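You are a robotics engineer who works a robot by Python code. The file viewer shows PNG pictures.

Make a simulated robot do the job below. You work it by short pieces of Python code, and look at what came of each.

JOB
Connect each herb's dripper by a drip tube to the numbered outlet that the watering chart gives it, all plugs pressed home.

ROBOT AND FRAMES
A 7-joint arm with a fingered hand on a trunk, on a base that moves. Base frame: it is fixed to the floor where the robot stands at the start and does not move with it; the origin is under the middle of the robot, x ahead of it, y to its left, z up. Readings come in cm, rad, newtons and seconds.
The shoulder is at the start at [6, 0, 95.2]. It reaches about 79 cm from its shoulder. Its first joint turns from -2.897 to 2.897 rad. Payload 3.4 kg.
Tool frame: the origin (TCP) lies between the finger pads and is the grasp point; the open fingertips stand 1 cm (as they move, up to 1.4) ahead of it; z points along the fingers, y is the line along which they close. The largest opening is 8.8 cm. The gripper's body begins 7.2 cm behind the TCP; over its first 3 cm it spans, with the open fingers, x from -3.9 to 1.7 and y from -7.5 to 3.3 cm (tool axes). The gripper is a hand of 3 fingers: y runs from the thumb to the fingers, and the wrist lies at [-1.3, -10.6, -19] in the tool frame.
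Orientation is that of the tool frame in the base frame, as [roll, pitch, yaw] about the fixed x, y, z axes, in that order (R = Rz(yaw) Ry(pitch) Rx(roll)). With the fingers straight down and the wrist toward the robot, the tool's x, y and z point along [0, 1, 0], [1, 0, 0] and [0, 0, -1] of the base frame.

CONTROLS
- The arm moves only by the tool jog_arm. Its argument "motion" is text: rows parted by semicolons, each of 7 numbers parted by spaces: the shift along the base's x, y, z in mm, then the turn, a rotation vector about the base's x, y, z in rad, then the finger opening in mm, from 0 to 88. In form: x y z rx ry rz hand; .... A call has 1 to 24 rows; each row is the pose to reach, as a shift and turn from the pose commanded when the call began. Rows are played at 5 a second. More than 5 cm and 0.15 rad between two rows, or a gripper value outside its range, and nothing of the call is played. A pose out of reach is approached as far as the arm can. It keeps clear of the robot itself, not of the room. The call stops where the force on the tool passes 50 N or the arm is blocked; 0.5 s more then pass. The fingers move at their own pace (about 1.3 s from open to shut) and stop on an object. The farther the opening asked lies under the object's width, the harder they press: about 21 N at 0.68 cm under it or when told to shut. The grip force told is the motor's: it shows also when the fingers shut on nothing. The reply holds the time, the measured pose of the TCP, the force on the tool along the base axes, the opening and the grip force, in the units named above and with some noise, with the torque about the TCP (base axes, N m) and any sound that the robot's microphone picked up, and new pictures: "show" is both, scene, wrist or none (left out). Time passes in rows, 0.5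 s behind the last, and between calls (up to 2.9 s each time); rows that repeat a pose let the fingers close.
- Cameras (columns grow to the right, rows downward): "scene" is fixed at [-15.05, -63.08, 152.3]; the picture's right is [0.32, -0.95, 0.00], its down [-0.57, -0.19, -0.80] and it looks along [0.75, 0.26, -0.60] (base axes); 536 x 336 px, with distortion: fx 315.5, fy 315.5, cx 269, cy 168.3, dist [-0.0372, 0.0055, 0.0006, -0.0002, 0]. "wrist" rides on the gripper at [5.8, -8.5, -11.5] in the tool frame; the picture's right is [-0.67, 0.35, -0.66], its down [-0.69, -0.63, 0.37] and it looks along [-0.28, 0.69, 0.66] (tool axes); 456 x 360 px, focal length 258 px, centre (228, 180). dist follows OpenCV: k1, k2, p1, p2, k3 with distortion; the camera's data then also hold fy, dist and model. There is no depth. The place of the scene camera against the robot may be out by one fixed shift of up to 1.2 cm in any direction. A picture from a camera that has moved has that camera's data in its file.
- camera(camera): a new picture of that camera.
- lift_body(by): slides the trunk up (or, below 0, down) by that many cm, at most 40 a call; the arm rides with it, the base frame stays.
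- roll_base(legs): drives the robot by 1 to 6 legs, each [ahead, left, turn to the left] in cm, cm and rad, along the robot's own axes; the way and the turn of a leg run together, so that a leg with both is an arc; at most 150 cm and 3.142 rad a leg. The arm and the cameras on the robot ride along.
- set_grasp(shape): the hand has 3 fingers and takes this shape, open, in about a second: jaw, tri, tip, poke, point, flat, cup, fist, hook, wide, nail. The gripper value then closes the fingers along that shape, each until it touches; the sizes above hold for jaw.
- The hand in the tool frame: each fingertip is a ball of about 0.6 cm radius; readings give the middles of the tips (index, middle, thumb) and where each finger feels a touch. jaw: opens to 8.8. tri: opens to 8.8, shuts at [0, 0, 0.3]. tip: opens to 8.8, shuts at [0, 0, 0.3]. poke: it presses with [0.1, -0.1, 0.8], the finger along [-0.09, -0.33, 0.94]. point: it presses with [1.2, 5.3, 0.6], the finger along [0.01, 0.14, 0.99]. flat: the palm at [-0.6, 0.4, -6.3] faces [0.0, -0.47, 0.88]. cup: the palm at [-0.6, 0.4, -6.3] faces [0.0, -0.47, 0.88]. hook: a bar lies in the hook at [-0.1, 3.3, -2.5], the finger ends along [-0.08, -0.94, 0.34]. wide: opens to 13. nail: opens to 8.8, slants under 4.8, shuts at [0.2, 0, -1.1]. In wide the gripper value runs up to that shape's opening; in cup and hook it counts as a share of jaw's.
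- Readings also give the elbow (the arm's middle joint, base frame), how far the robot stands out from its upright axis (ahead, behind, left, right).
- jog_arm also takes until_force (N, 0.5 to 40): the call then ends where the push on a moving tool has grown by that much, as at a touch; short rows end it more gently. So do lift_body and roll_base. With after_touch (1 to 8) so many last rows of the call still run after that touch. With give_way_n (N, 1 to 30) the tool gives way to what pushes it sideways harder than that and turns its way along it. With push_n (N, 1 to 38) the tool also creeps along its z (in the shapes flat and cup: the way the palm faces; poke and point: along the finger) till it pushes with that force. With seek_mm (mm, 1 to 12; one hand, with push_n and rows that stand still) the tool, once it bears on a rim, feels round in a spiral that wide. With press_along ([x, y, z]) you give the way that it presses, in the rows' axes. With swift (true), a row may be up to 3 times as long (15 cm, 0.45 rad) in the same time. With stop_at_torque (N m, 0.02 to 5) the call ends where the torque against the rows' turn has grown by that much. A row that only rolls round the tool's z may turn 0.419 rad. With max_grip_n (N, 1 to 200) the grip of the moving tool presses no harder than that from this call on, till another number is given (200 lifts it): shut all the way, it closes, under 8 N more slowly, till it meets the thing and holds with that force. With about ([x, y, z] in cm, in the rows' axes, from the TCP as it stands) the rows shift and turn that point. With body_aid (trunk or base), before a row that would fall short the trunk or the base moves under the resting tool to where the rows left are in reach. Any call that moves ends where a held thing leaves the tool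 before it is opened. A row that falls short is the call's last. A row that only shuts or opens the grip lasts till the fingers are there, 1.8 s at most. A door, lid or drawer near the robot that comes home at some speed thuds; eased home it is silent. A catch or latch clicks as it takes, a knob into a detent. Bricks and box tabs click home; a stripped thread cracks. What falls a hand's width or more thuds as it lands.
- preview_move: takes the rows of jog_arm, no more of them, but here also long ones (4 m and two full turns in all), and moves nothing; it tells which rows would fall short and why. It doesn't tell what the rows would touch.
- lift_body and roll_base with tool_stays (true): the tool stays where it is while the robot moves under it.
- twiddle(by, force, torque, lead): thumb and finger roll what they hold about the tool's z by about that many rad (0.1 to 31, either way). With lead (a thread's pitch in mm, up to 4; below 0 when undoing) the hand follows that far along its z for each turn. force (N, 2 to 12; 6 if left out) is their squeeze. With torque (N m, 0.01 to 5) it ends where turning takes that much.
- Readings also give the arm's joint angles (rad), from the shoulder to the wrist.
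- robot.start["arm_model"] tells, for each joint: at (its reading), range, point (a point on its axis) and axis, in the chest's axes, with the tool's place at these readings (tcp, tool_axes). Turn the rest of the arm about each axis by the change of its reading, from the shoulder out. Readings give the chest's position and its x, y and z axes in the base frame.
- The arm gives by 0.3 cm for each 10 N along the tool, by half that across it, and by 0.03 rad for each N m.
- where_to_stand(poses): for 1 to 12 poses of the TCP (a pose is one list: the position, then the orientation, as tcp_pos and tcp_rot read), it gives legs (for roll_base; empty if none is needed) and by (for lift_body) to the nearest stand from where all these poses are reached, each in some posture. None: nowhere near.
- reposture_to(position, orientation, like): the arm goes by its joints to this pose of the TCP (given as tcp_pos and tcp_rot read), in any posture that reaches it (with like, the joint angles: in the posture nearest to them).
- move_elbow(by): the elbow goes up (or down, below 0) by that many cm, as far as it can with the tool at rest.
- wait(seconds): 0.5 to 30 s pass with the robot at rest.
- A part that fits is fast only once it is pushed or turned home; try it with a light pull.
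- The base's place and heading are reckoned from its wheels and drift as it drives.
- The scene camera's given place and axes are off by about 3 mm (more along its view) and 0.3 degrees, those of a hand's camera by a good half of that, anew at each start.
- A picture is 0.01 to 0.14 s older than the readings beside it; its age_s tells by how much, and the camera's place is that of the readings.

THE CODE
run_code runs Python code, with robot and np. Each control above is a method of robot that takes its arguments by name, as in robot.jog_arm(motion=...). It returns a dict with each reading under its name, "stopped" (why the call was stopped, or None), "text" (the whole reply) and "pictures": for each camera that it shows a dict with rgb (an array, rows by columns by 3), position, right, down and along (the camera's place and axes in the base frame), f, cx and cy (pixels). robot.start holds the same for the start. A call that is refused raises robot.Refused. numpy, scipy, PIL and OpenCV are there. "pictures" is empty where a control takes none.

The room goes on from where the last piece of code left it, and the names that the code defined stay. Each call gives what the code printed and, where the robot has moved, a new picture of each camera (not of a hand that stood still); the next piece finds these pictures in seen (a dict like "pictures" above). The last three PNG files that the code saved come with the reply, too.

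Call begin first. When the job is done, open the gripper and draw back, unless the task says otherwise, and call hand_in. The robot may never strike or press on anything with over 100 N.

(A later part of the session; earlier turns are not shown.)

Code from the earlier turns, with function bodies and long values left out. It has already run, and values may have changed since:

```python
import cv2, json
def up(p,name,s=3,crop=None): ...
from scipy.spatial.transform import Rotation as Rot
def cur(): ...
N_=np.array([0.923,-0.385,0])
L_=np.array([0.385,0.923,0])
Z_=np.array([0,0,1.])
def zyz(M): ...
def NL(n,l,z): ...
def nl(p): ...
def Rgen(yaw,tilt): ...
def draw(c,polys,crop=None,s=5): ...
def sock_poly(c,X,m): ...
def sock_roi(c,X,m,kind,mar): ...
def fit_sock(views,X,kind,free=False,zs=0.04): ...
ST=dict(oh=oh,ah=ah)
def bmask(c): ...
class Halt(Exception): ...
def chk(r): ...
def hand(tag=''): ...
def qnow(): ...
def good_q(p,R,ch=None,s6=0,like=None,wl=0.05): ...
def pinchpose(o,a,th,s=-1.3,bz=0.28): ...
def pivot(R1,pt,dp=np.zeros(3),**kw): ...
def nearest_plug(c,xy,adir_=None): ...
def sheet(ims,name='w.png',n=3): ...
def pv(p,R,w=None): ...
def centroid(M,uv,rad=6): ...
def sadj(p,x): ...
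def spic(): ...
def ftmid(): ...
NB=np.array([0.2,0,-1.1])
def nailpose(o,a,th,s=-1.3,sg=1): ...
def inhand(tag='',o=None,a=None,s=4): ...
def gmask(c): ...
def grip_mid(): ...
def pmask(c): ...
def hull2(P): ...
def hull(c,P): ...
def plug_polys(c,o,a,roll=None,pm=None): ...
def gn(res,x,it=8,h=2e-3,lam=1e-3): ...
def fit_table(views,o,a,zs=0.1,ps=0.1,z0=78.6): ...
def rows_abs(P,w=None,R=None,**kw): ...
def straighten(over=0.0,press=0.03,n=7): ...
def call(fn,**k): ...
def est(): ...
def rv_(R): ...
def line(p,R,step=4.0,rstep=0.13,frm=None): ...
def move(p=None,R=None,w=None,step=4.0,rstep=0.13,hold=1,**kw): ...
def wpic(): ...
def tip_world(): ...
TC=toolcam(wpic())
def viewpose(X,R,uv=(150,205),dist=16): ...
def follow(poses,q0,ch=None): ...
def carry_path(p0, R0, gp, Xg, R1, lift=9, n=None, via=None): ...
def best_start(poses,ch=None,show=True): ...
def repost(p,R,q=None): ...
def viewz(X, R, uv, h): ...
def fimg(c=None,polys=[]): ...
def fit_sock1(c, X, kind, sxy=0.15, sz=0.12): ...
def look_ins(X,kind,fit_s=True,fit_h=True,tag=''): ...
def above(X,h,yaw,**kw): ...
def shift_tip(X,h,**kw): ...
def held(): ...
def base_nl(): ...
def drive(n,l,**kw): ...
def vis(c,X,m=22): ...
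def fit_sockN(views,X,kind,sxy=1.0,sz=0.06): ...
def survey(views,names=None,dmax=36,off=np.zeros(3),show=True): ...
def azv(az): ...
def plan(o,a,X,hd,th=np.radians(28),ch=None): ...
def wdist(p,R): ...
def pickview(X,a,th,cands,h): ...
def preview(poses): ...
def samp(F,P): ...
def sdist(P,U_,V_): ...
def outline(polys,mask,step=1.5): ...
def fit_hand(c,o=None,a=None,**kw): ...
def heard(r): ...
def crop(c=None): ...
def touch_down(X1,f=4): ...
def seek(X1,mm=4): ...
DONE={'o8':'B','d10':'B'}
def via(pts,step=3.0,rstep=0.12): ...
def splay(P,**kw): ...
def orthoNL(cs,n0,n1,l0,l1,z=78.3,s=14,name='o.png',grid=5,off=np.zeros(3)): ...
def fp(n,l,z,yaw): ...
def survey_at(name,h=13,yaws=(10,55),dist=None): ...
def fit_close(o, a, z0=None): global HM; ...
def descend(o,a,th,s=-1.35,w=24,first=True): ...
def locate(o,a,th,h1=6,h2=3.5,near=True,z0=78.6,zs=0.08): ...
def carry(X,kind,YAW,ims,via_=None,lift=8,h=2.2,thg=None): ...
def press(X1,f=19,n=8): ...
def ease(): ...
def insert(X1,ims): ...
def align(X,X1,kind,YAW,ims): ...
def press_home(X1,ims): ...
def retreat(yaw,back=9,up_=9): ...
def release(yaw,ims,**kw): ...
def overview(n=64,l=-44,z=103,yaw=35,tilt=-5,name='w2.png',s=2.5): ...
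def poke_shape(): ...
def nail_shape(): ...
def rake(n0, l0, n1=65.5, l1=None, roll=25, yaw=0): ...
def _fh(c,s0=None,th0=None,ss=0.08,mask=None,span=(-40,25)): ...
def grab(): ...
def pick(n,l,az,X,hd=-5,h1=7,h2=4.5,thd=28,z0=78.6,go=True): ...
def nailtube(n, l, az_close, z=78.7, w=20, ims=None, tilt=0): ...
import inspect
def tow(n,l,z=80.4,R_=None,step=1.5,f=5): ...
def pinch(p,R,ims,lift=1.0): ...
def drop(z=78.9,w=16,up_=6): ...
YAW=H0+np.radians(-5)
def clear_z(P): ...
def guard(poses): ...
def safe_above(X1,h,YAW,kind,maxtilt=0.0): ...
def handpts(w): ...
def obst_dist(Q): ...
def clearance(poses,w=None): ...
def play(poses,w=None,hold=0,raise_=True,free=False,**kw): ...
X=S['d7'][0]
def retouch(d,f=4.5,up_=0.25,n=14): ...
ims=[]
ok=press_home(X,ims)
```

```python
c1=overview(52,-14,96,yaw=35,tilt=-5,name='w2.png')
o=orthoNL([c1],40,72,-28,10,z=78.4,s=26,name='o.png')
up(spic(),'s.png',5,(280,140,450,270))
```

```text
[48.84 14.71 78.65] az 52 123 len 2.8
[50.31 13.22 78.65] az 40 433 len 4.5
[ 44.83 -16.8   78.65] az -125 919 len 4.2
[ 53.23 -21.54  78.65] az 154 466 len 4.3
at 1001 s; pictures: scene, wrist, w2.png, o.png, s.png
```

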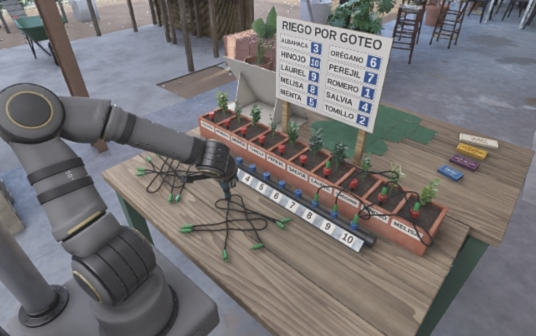

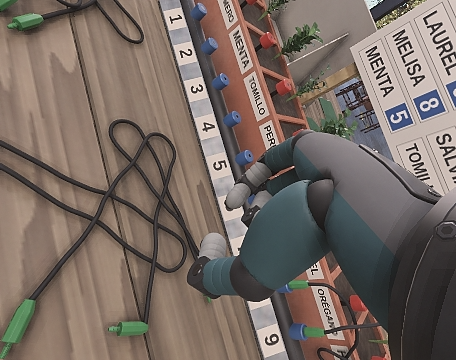

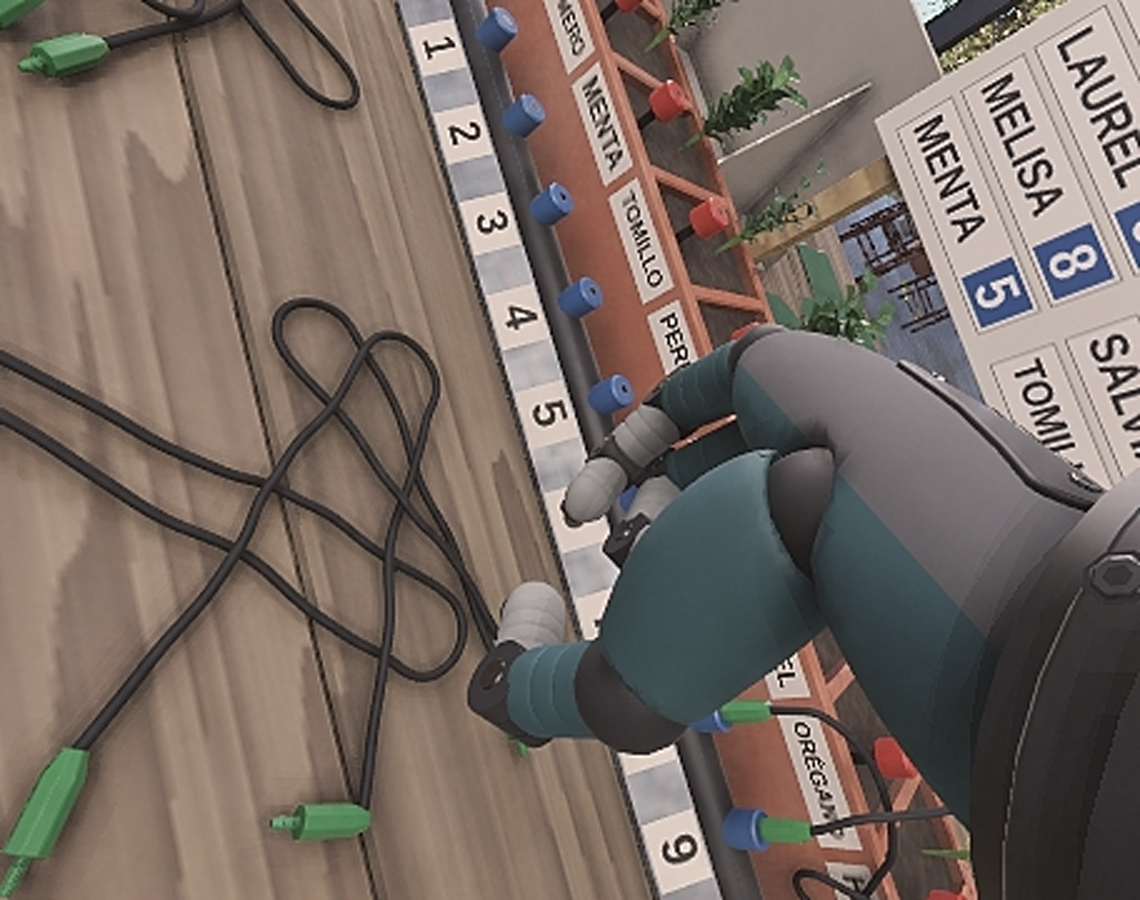

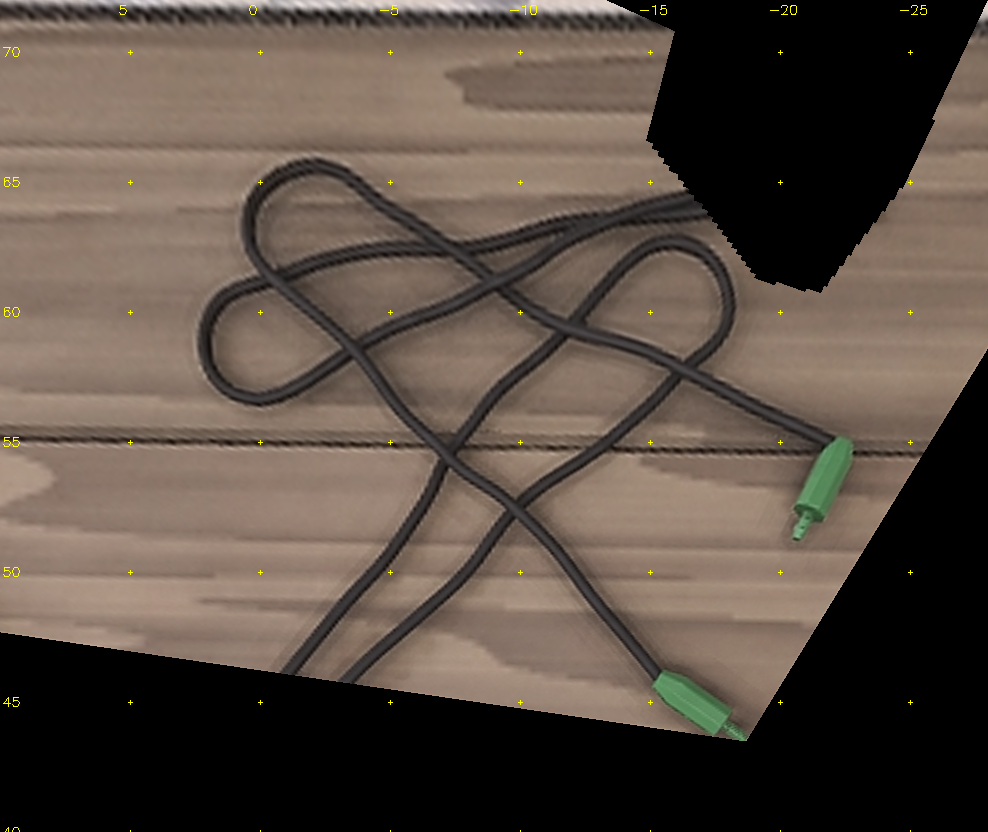

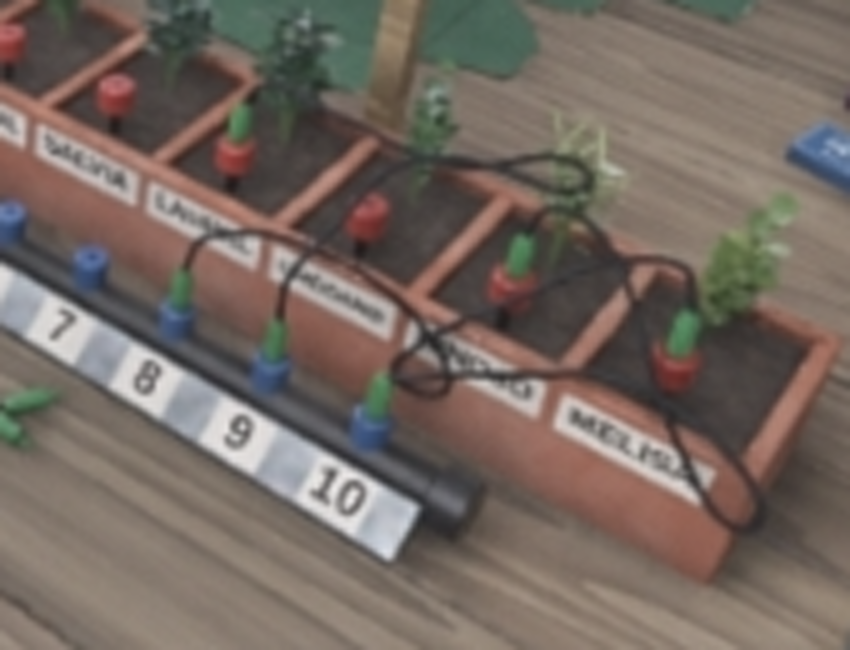

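```python
ims=[]
p,R=nailtube(65.6,-2.1,0,z=78.65,w=16,ims=ims)
move(p+[0,0,1.2],R,step=1.5);ims.append(cv2.resize(fimg(),(520,440)))
sheet(ims);print(qnow())
```

```text
[-1.22  1.28 -0.95  1.64 -1.45 -0.36  2.56]
at 1005 s; pictures: scene, wrist, w.png
```

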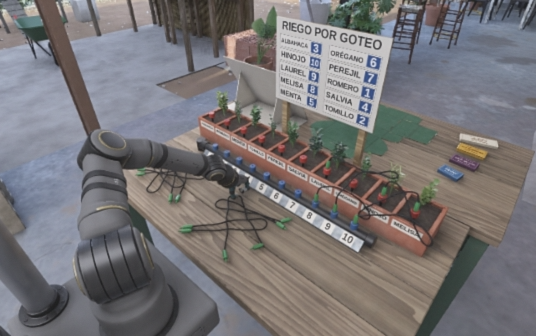

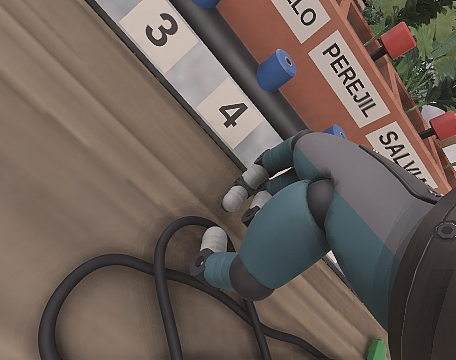

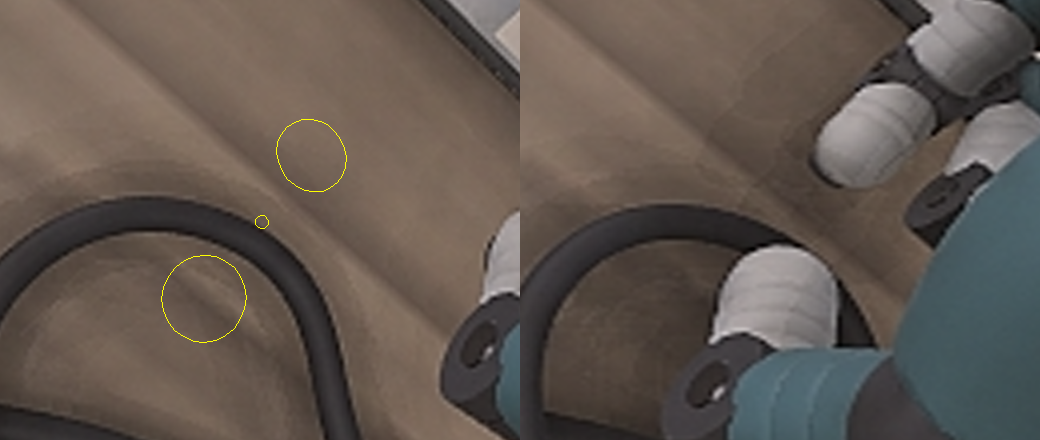

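```python
ims=[]
pinch(p-0.15*N_,R,ims)
tow(65,2,85,step=1.5);ims.append(cv2.resize(wpic()['rgb'],(440,440)))
tow(63,2,92,step=1.5);sheet(ims);print(qnow())
up(spic(),'s.png',5,(150,140,320,270))
```

```text
shut z 77.68 w 0.0 g 4.7 tips [[0.4, 0.39, -1.04], [-0.69, -0.24, -4.79], [0.34, -0.93, -1.11]] touch [[0.6, 0.68, -0.4], None, [-0.12, -0.5, -0.41]] mF [-0.16, -0.43, 1.63]
lift z 78.48 w 0.0 g 4.9 tips [[0.4, 0.39, -1.04], [-0.69, -0.24, -4.79], [0.34, -0.93, -1.11]] touch None mF None
tow F [0.0, -1.0, 0.1] None
tow F [0.1, 0.1, 0.4] None
[-1.49  1.13 -1.25  1.73 -1.89 -0.58  2.99]
at 1015 s; pictures: scene, wrist, w.png, s.png
```

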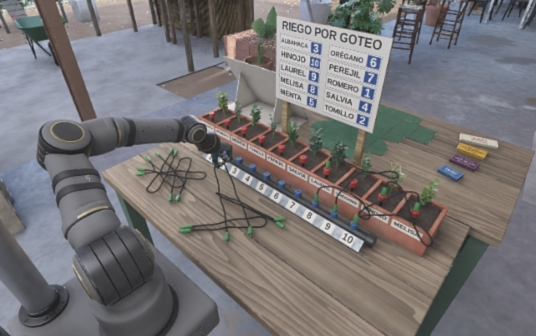

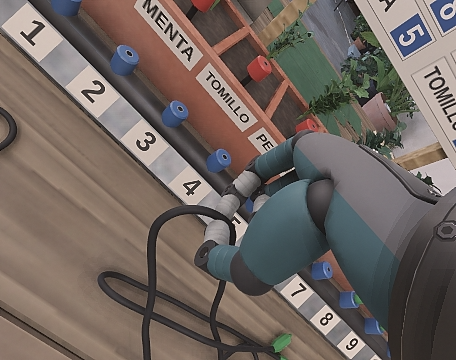

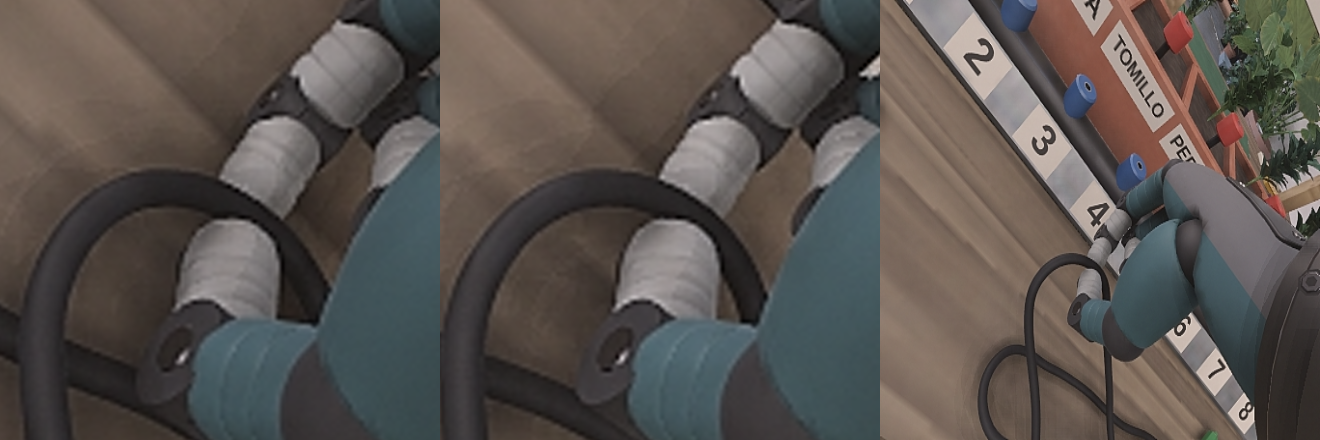

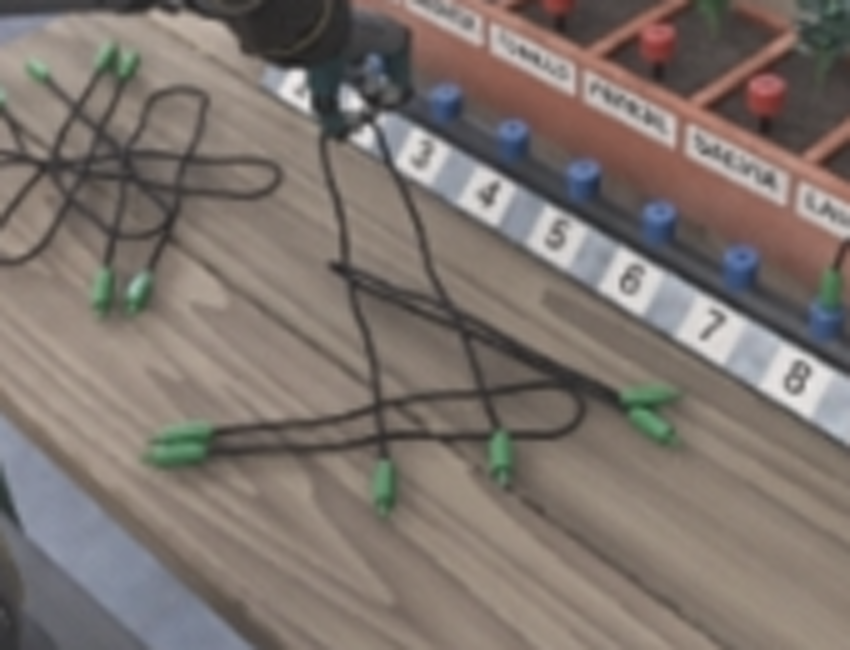

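```python
tow(61,-1,100,R_=Rgen(20,0),step=1.5);print(qnow());a=spic()
tow(58,-5,108,R_=Rgen(30,0),step=1.5);print(qnow());b=spic()
sheet([draw(a,[],(150,100,320,270),4),draw(b,[],(150,100,320,270),4)])
```

```text
tow F [0.8, 0.4, 0.0] None
[-1.51  0.75 -1.32  1.89 -1.88 -0.62  2.4 ]
tow F [-0.5, -0.3, 0.3] None
[-1.73  0.53 -1.66  1.95 -2.08 -0.81  2.25]
at 1020 s; pictures: scene, wrist, w.png
```

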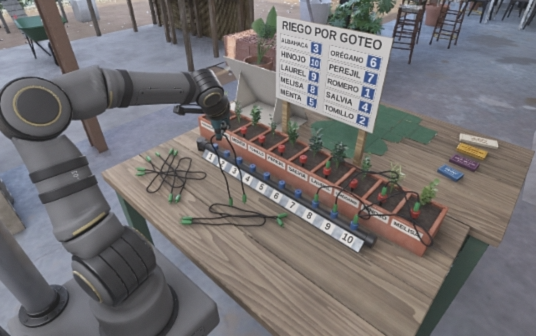

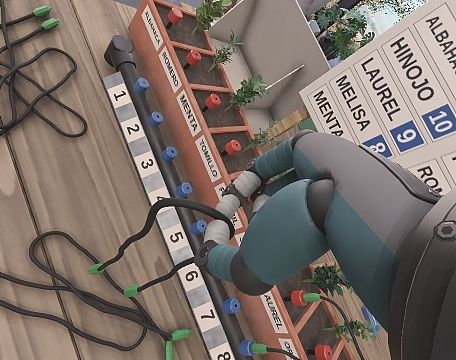

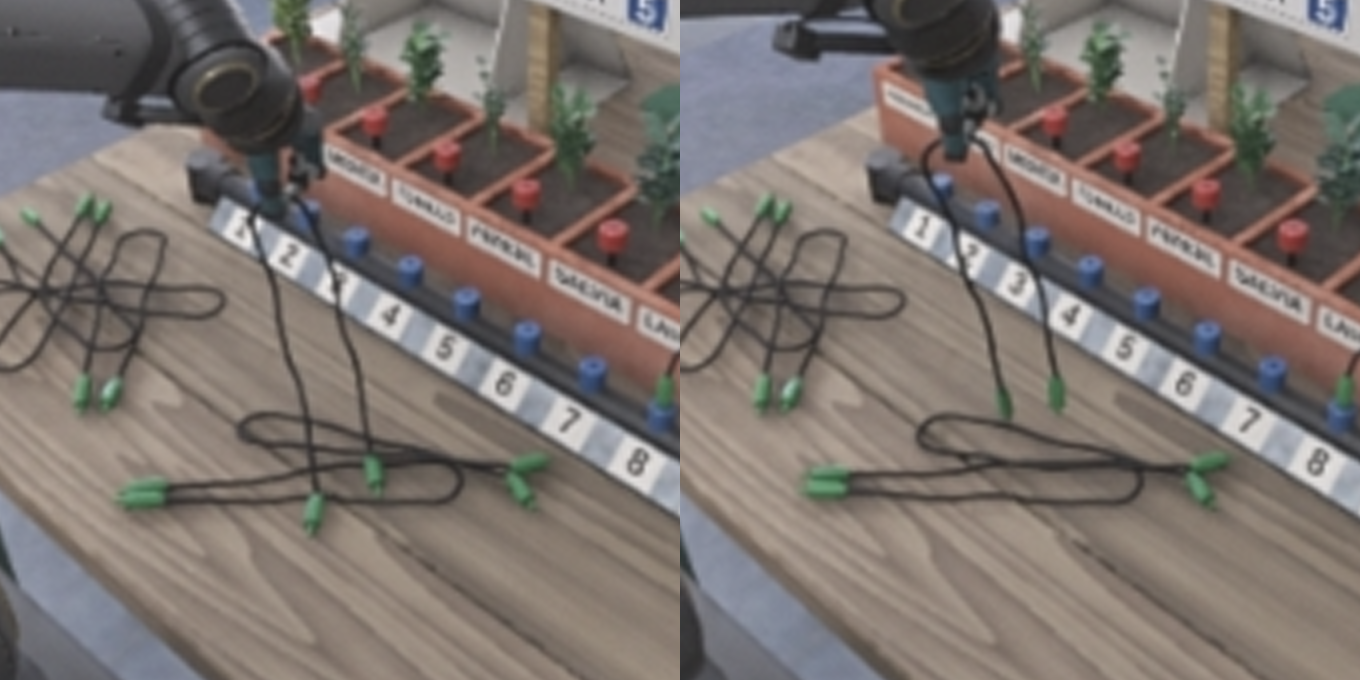

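```python
def laydown(n,l,az,yaw,L=25.5,z0=108,look=True):
    # plugs land near (n,l); the bend is then drawn away from them, so that they point along az
    R=Rgen(yaw,0);b=NL(n,l,0);d=-azv(az)
    P=via([(b+z0*Z_-R@NB,R)],step=2.0,rstep=0.08);splay(P,hold=3);print(qnow())
    P=[(b+(z0-i)*Z_+0.25*i*d-R@NB,R) for i in range(1,4)]
    for t in np.linspace(0.1,1,18):
        an=t*np.pi/2;P.append((b+(79.6+(L-0.5)*np.cos(an)**1.15)*Z_+(L-3)*np.sin(an)**0.9*d-R@NB,R))
    splay(P,hold=1);print(qnow())
laydown(48,-33,135,-35)
up(spic(),'s.png',4,(160,160,420,336))
```

```text
[-1.62  0.95 -2.25  2.41 -2.19 -0.88  2.68]
[-0.07  1.1  -0.72  1.68 -1.1  -0.37  1.69]
at 1032 s; pictures: scene, wrist, s.png
```

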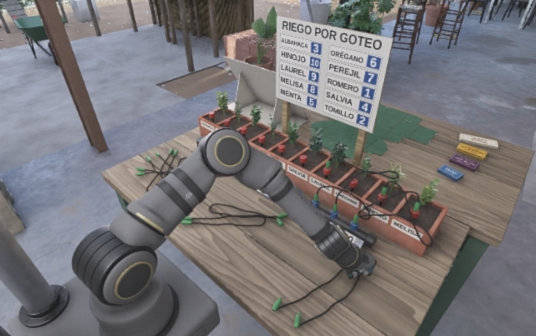

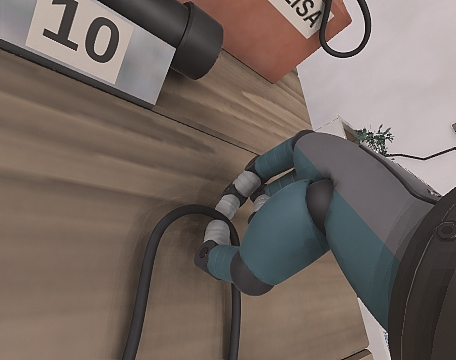

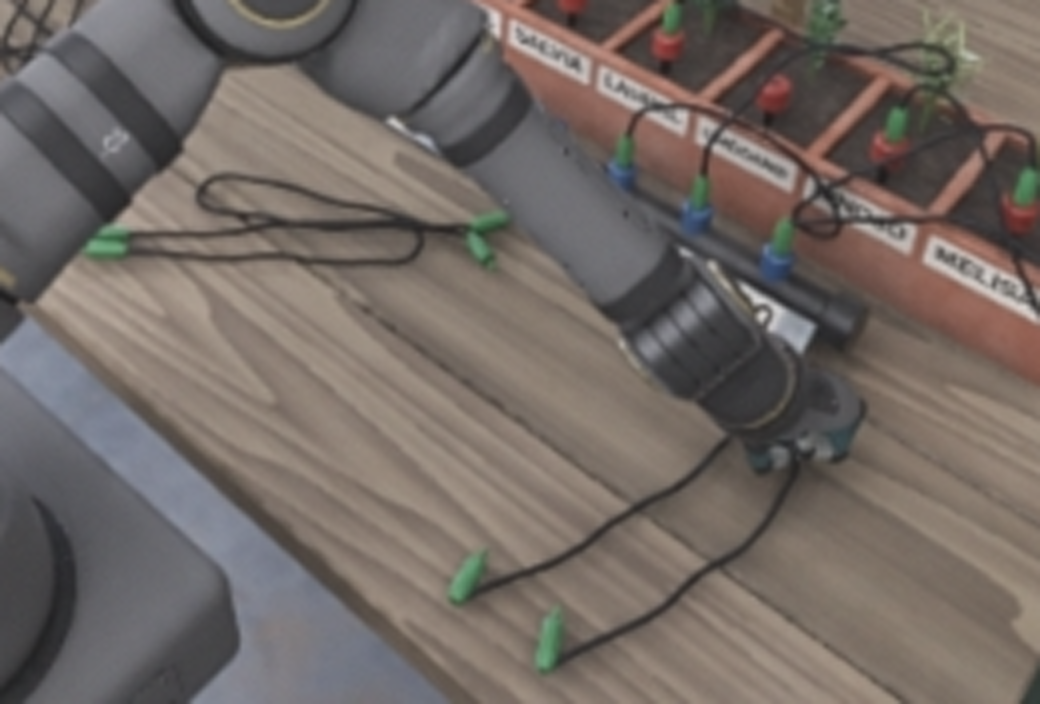

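```python
tow(70,-54.5,79.6);drop();c=overview(50,-40,100);print(qnow())
```

```text
tow F [0.1, 0.5, 0.4] None
[ 66.32 -19.85  78.65] az -152 291 len 6.3
[ 47.48 -42.27  78.65] az 127 508 len 4.3
[ 46.49 -47.79  78.65] az -48 238 len 3.0
[-0.12  0.13 -0.9   2.15 -2.2  -0.94  1.15]
at 1040 s; pictures: scene, wrist, w2.png
```

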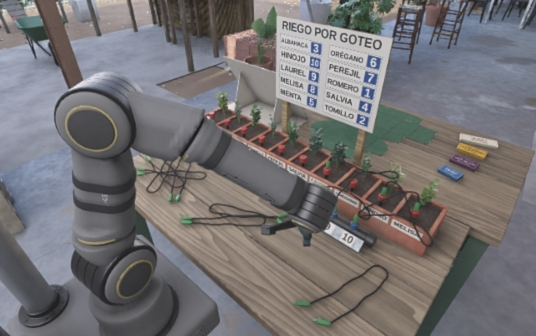

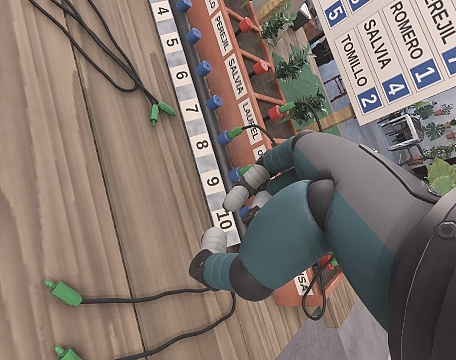

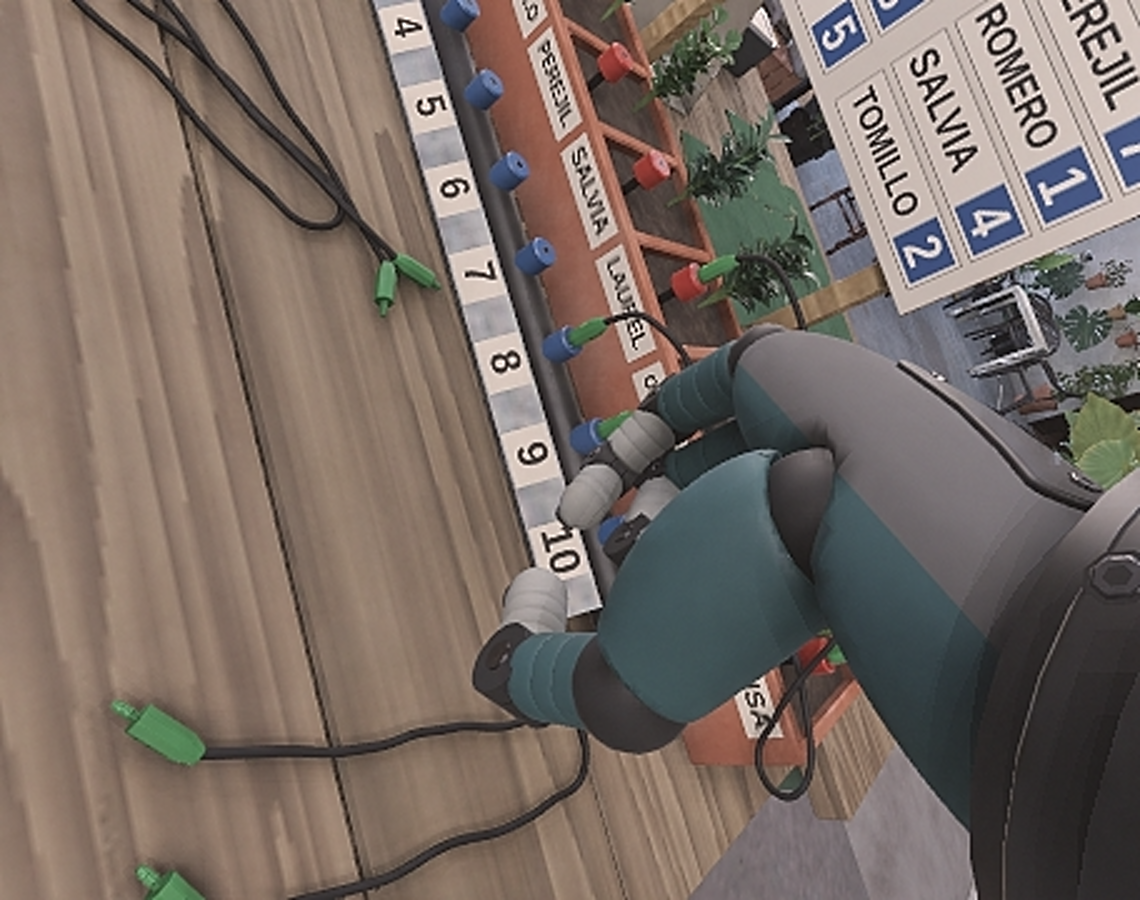

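```python
src=inspect.getsource(_fh).replace('def _fh(c,s0=None,th0=None,ss=0.08,mask=None,span=(-40,25)):','def _fh(c,s0=None,th0=None,ss=0.08,mask=None,span=(-40,25),dss=(-0.36,-0.18,0,0.18,0.36)):').replace('for ds in (-0.36,-0.18,0,0.18,0.36):','for ds in dss:')
exec(src)
def fit_hand(c,o=None,a=None,clean=None,**kw):
    if clean is None: clean=est()[0][2]<82.5
    if clean: oh,ah,e=_fh(c,ss=0.3,**kw)
    else: oh,ah,e=_fh(c,ss=0.07,dss=(-0.1,0,0.1),**kw)
    s=float(np.clip(-(grip_mid()[0]-oh)@ah,0.7,2.0))
    if clean or e<0.3: ST['s']=s
    return oh,ah,e
S,ims0=survey_at('o6',h=13,yaws=(10,55)); X=S['o6'][0]
ims=pick(47.5,-42.3,127,X)
sheet(ims+[cv2.resize(i,(520,440)) for i in ims0])
```

```text
o4 2 [75.83  1.28 84.11] d [-0.28 -0.1   0.01] e 0.100 r 1.07
o5 2 [75.71 -5.62 84.11] d [-0.29  0.01  0.01] e 0.101 r 1.07
d5 2 [85.19 -4.42 90.36] d [-0.46 -0.18  0.01] e 0.050 r 1.20
o6 2 [ 75.6  -12.56  84.11] d [-0.28  0.09  0.01] e 0.088 r 1.07
o7 2 [ 75.48 -19.56  84.11] d [-0.28  0.1   0.01] e 0.075 r 1.07
plan 0.4847962665759282 [ 0.75  0.94 -0.17  1.64 -2.26 -1.22  1.2 ] (np.float64(0.55), np.float64(0.34), array([ 0.04,  1.03,  0.11,  1.64, -0.75, -0.81, -1.04]))
now [-0.29  0.64 -0.41  1.55 -2.02 -0.68  1.32]
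plug [ 46.87 -41.35  78.57] az 126 pitch -0.02 e 0.023
close fit d [-0.    0.11  0.  ] e 0.010
down: tips z 78.65 touch [[-0.17, 1.41, -0.5], [-0.87, 0.03, -1.95], None] F [-0.1, 0.1, 1.1] True
every row is in reach
at 1058 s; pictures: scene, wrist, w.png
```

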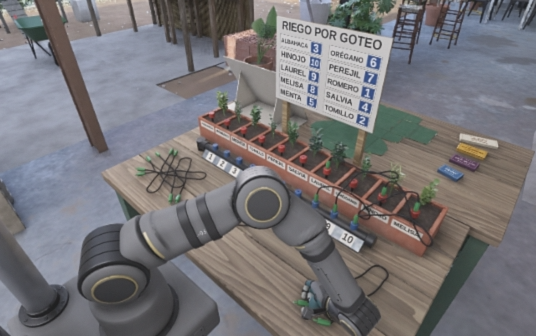

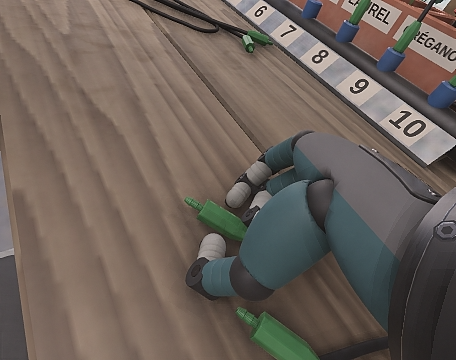

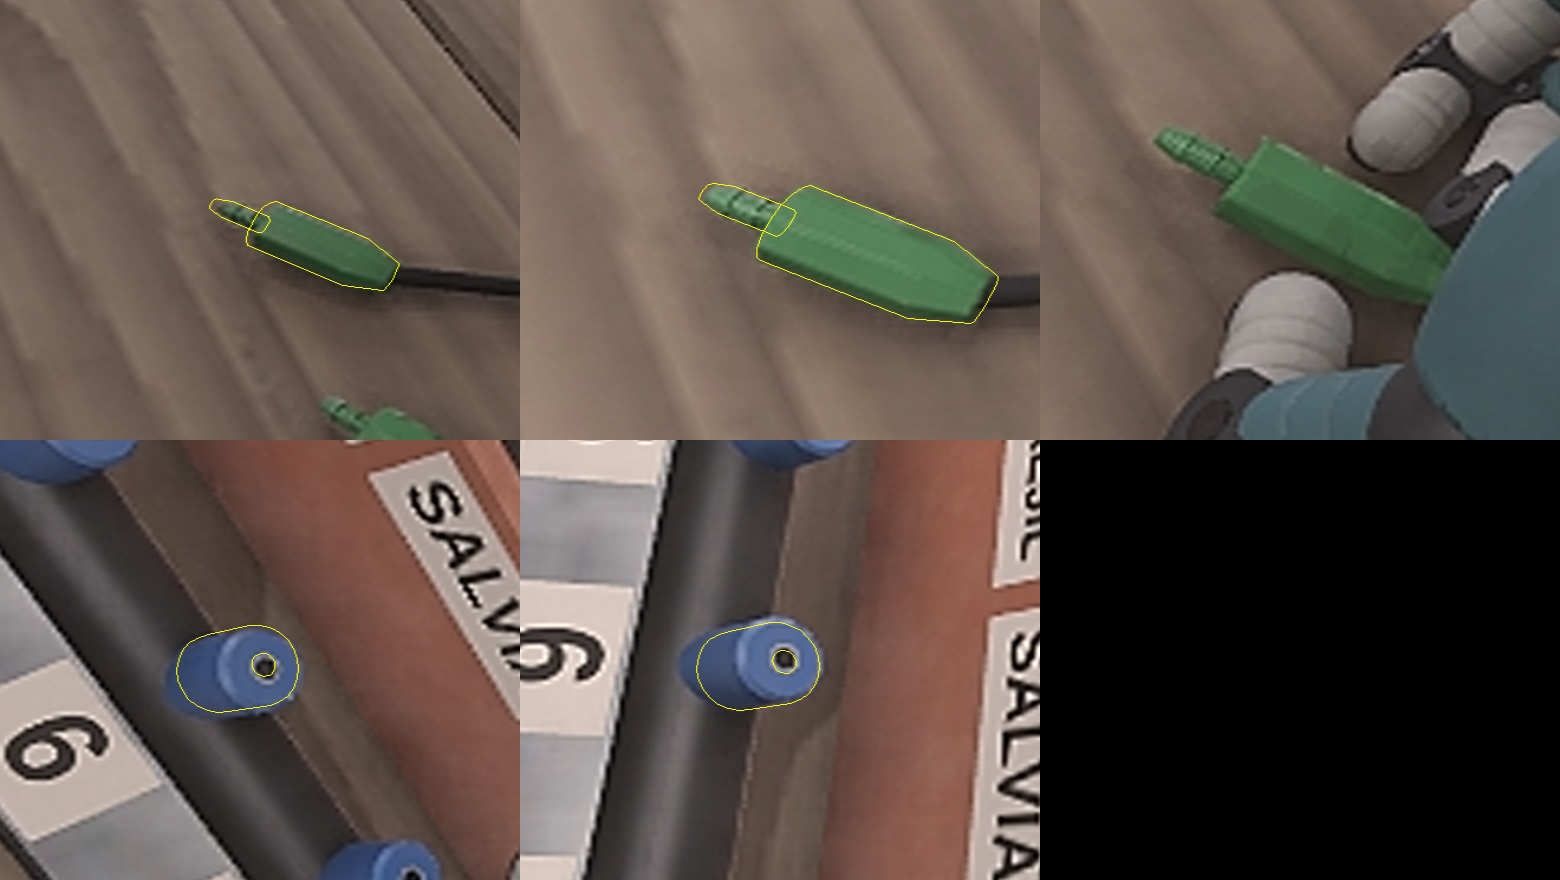

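```python
ims=[]
try:
    ims.append(grab()); X1=carry(X,'o',YAW,ims,lift=8,h=2.2)
    X2=align(X,X1,'o',YAW,ims); dep=touch_down(X2,4.5);ims.append(crop());hand()
finally: sheet(ims)
```

```text
shut w 0.75 g 3.0 [[0.16, 0.49, -0.96], None, [0.26, -0.77, -1.13]]
lift th 23.2 ay 0.02 e 0.238 off -0.05 s -1.15 w 0.63 g 9.1 tip px [183.43 198.95]
 t1065 th 18.8 ay -0.05 e 0.485 s -1.23| dsock [-0.   -0.03 -0.04] 0.02 | tip-sock [-0.08 -0.31  2.16] tilt [-0.08 -0.06] w 0.51 g 9.2
 t1067 th 18.0 ay -0.06 e 0.423 s -1.16| dsock [-0.03  0.04 -0.06] 0.01 | tip-sock [-0.05 -0.05  0.67] tilt [-0.02 -0.01] w 0.51 g 9.1
touch: depth 0.45 F [0.4, 0.4, 1.6] g 20.4 stopped in row 14: the force on the tool changed b []
 z 85.91 w 0.23 g 20.4 tips [[0.29, 0.55, -1.03], [-0.69, -0.22, -4.89], [0.0, -1.0, -1.2]] touch [[0.32, 0.55, -0.95], None, [0.1, -0.66, -1.13]] mF None
at 1071 s; pictures: scene, wrist, w.png
```

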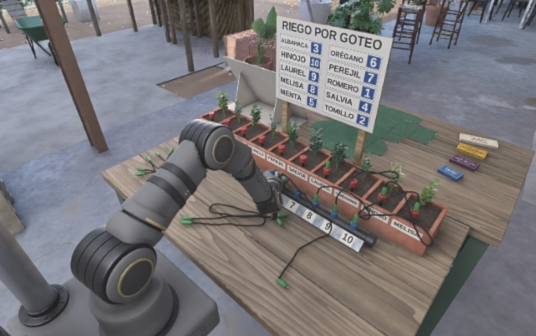

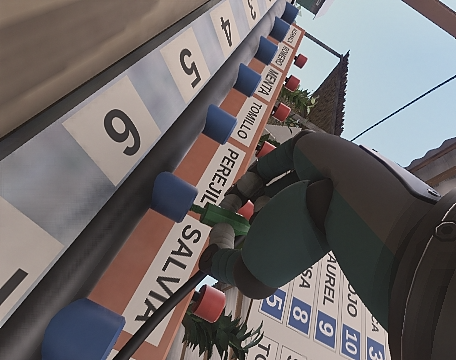

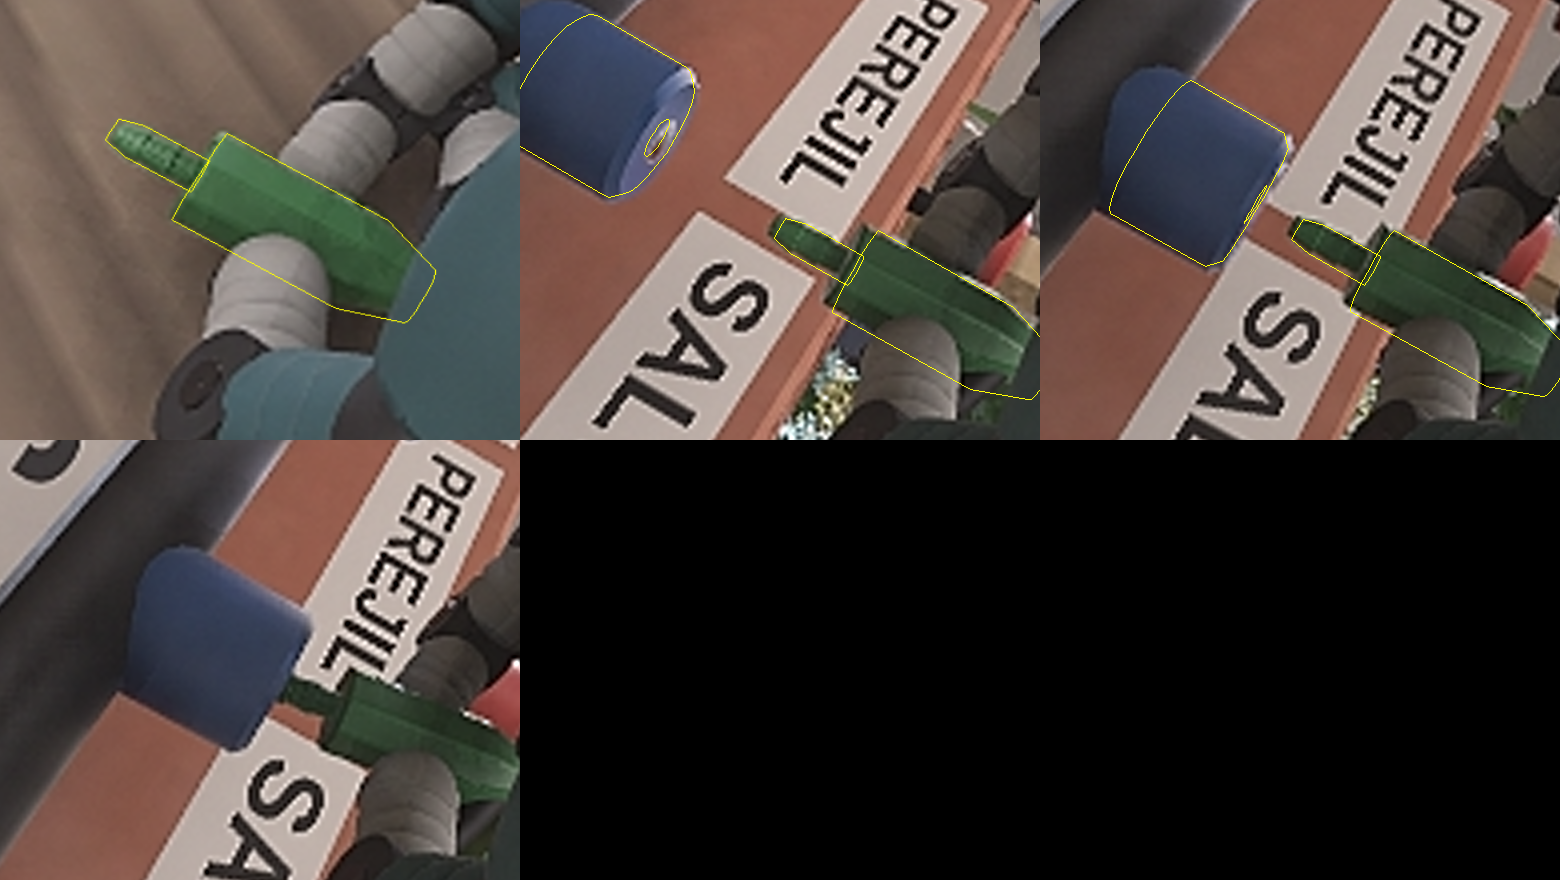

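```python
ims=[]
dep,r=seek(X2,3);ims.append(crop());hand();sheet(ims)
```

```text
seek: depth 0.55 [ 0.07  0.14 -0.17] F [-0.47, -0.71, 5.4]  []
 z 85.74 w 0.09 g 20.0 tips [[0.38, 0.4, -1.02], [-0.63, -0.09, -4.89], [-0.18, -0.98, -1.21]] touch [[0.27, 0.36, -0.9], None, [-0.08, -0.7, -1.09]] mF [-0.47, -0.71, 5.4]
at 1088 s; pictures: scene, wrist, w.png
```

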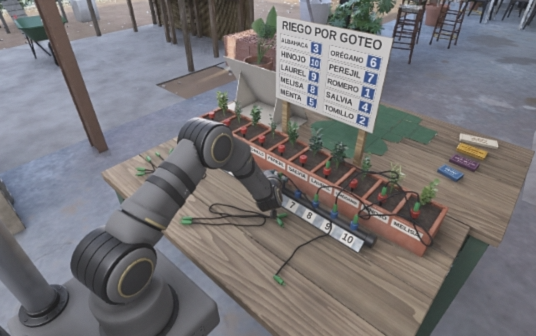

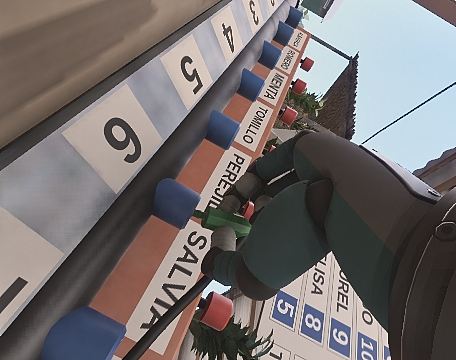

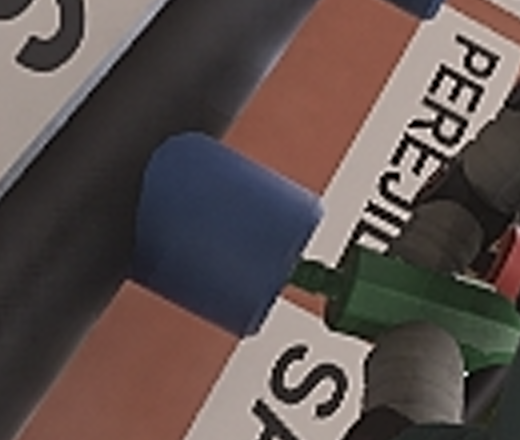

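```python
p,R=cur();print(nl(p+R@grip_mid()[0]-X2),nl(p+R@ftmid()-X2),nl(X2-X))
ims=[];X3,im=look_ins(X2,'o');ims.append(im);sheet(ims)
```

```text
[0.3  0.25 2.  ] [0.24 0.2  2.02] [-0.03  0.03 -0.08]
 t1088 th 28.6 ay -0.17 e 0.573 s -1.10| dsock [ 0.11 -0.19  0.08] 0.02 | tip-sock [ 0.44  0.13 -0.33] tilt [ 0.11 -0.14] w 0.09 g 20.0
at 1088 s; pictures: w.png
```

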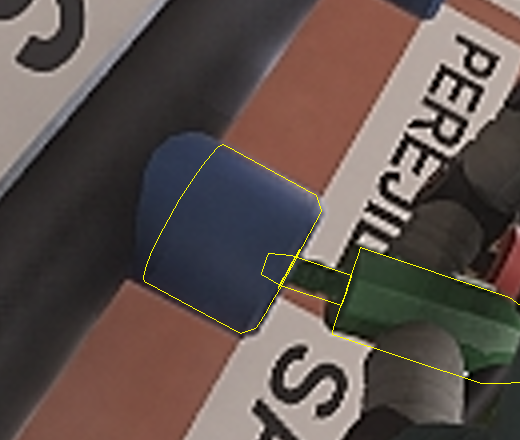

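```python
ims=[];p,R=est();z0=p[2]
r=play(line(p+NL(-0.1,-0.42,0),R,0.1),hold=2,push_n=4,press_along=[0,0,-1],raise_=False);hand();print(nl(cur()[0]-p),heard(r));ims.append(crop());sheet(ims)
```

```text
z 85.79 w 0.1 g 20.4 tips [[0.26, 0.41, -0.94], [-0.63, -0.09, -4.89], [-0.18, -0.98, -1.21]] touch [[0.31, 0.4, -0.89], None, [-0.06, -0.67, -1.2]] mF [1.62, 2.49, 3.79]
[ 0.03 -0.06  0.05] []
at 1089 s; pictures: scene, wrist, w.png
```

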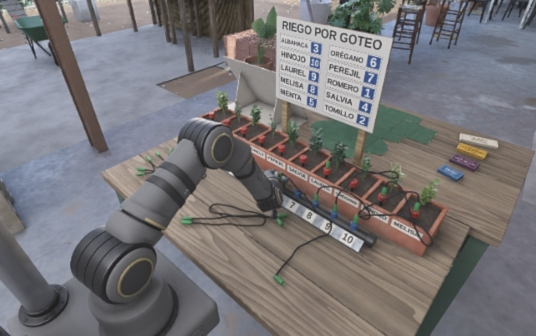

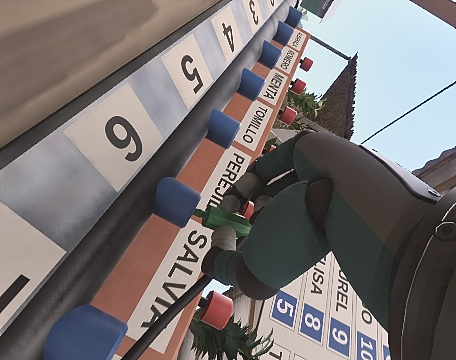

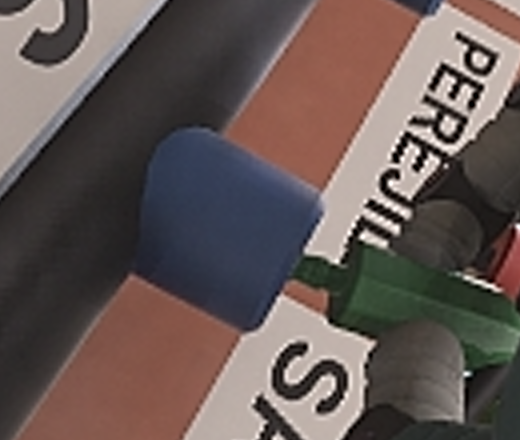

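```python
ims=[];p,R=cur();piv=X3-0.2*Z_
def roll_about(piv,rv,n=4,**kw):
    p,R=est();P=[]
    for i in range(1,n+1):
        Q=Rot.from_rotvec(np.array(rv)*i/n).as_matrix();P.append((piv+Q@(p-piv),Q@R))
    return play(P,hold=2,free=True,raise_=False,**kw)
r=roll_about(piv,0.17*N_+0.03*L_);hand();ims.append(crop());print(nl(cur()[0]+cur()[1]@TC['position']))
z0=cur()[0][2];r=move(hold=5,push_n=8,press_along=[0,0,-1],raise_=False);hand();print(cur()[0][2]-z0,heard(r));ims.append(crop());sheet(ims)
```

```text
z 85.81 w 0.1 g 19.8 tips [[0.35, 0.52, -0.84], [-0.63, -0.09, -4.89], [-0.06, -0.97, -1.12]] touch [[0.31, 0.47, -0.89], None, [-0.04, -0.59, -1.17]] mF [1.27, 2.19, 2.57]
[ 63.04 -19.66  83.66]
 z 85.76 w 0.1 g 20.1 tips [[0.35, 0.52, -0.84], [-0.63, -0.09, -4.89], [-0.29, -0.9, -1.26]] touch [[0.25, 0.52, -0.91], None, [-0.04, -0.58, -1.21]] mF [1.19, 1.94, 5.48]
-0.04999999999999716 []
at 1092 s; pictures: scene, wrist, w.png
```

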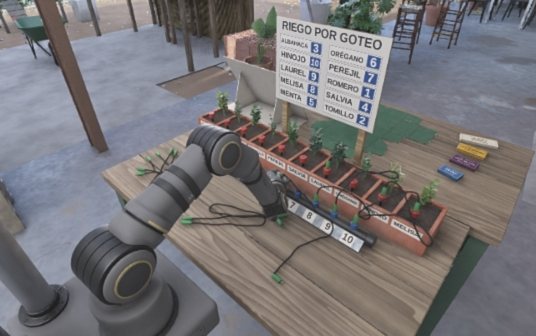

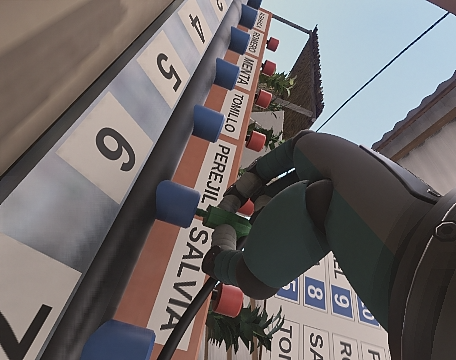

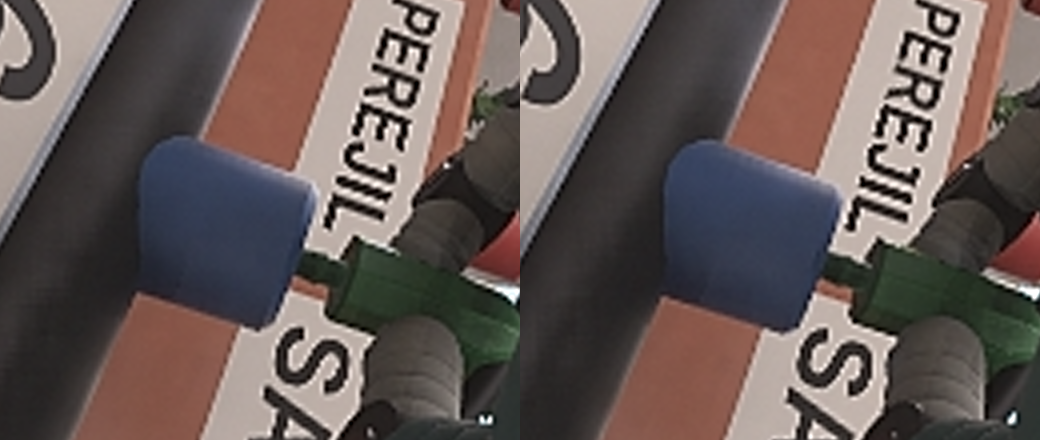

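```python
ims=[];ease();hand()
dep,r=press(X3,15,5);hand();ims.append(crop());sheet(ims)
```

```text
z 85.74 w 0.1 g 19.8 tips [[0.35, 0.52, -0.84], [-0.63, -0.09, -4.89], [-0.29, -0.9, -1.26]] touch [[0.27, 0.52, -0.88], None, [-0.13, -0.63, -1.19]] mF [1.15, 1.11, 7.39]
press: depth 0.64 [-0.    0.06 -0.28] F [1.41, 0.65, 11.66] g 21.0  []
 z 85.46 w 0.1 g 21.0 tips [[0.35, 0.52, -0.84], [-0.63, -0.09, -4.89], [-0.26, -0.9, -1.23]] touch [[0.23, 0.5, -0.99], None, [-0.04, -0.6, -1.11]] mF [1.41, 0.65, 11.66]
at 1094 s; pictures: scene, wrist, w.png
```

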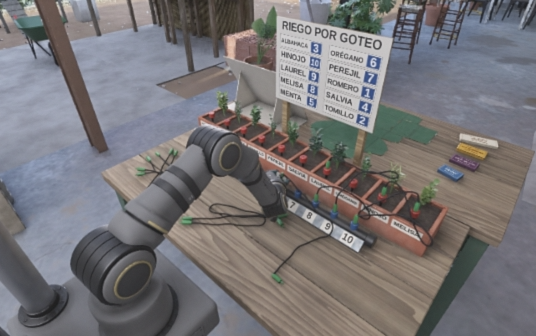

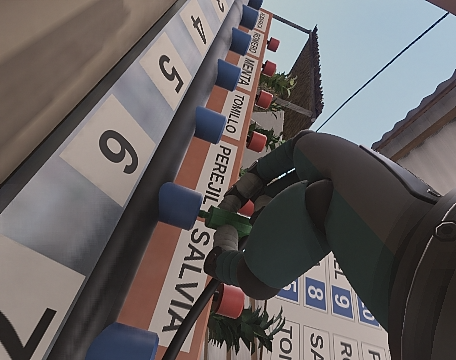

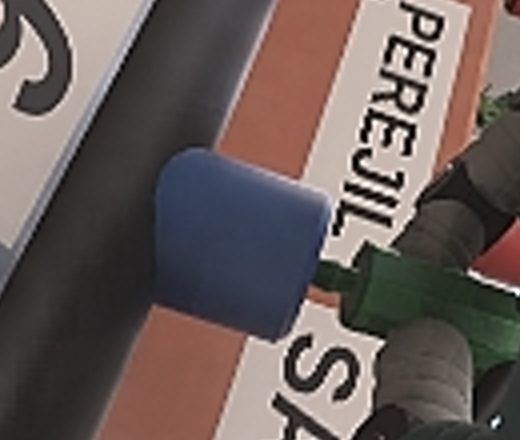

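```python
ims=[];ease();hand()
dep,r=press(X3,20,7);hand();ims.append(crop());sheet(ims)
```

```text
z 85.43 w 0.13 g 20.7 tips [[0.35, 0.51, -0.97], [-0.63, -0.09, -4.89], [-0.26, -0.9, -1.23]] touch [[0.27, 0.54, -1.02], None, [-0.08, -0.63, -1.21]] mF [0.2, 0.16, 14.07]
press: depth 0.84 [-0.01 -0.   -0.17] F [0.26, 0.61, 17.25] g 21.1  []
 z 85.26 w 0.14 g 21.1 tips [[0.35, 0.51, -0.97], [-0.63, -0.09, -4.89], [-0.4, -0.79, -1.23]] touch [[0.36, 0.42, -1.02], None, [-0.2, -0.49, -1.23]] mF [0.26, 0.61, 17.25]
at 1097 s; pictures: scene, wrist, w.png
```

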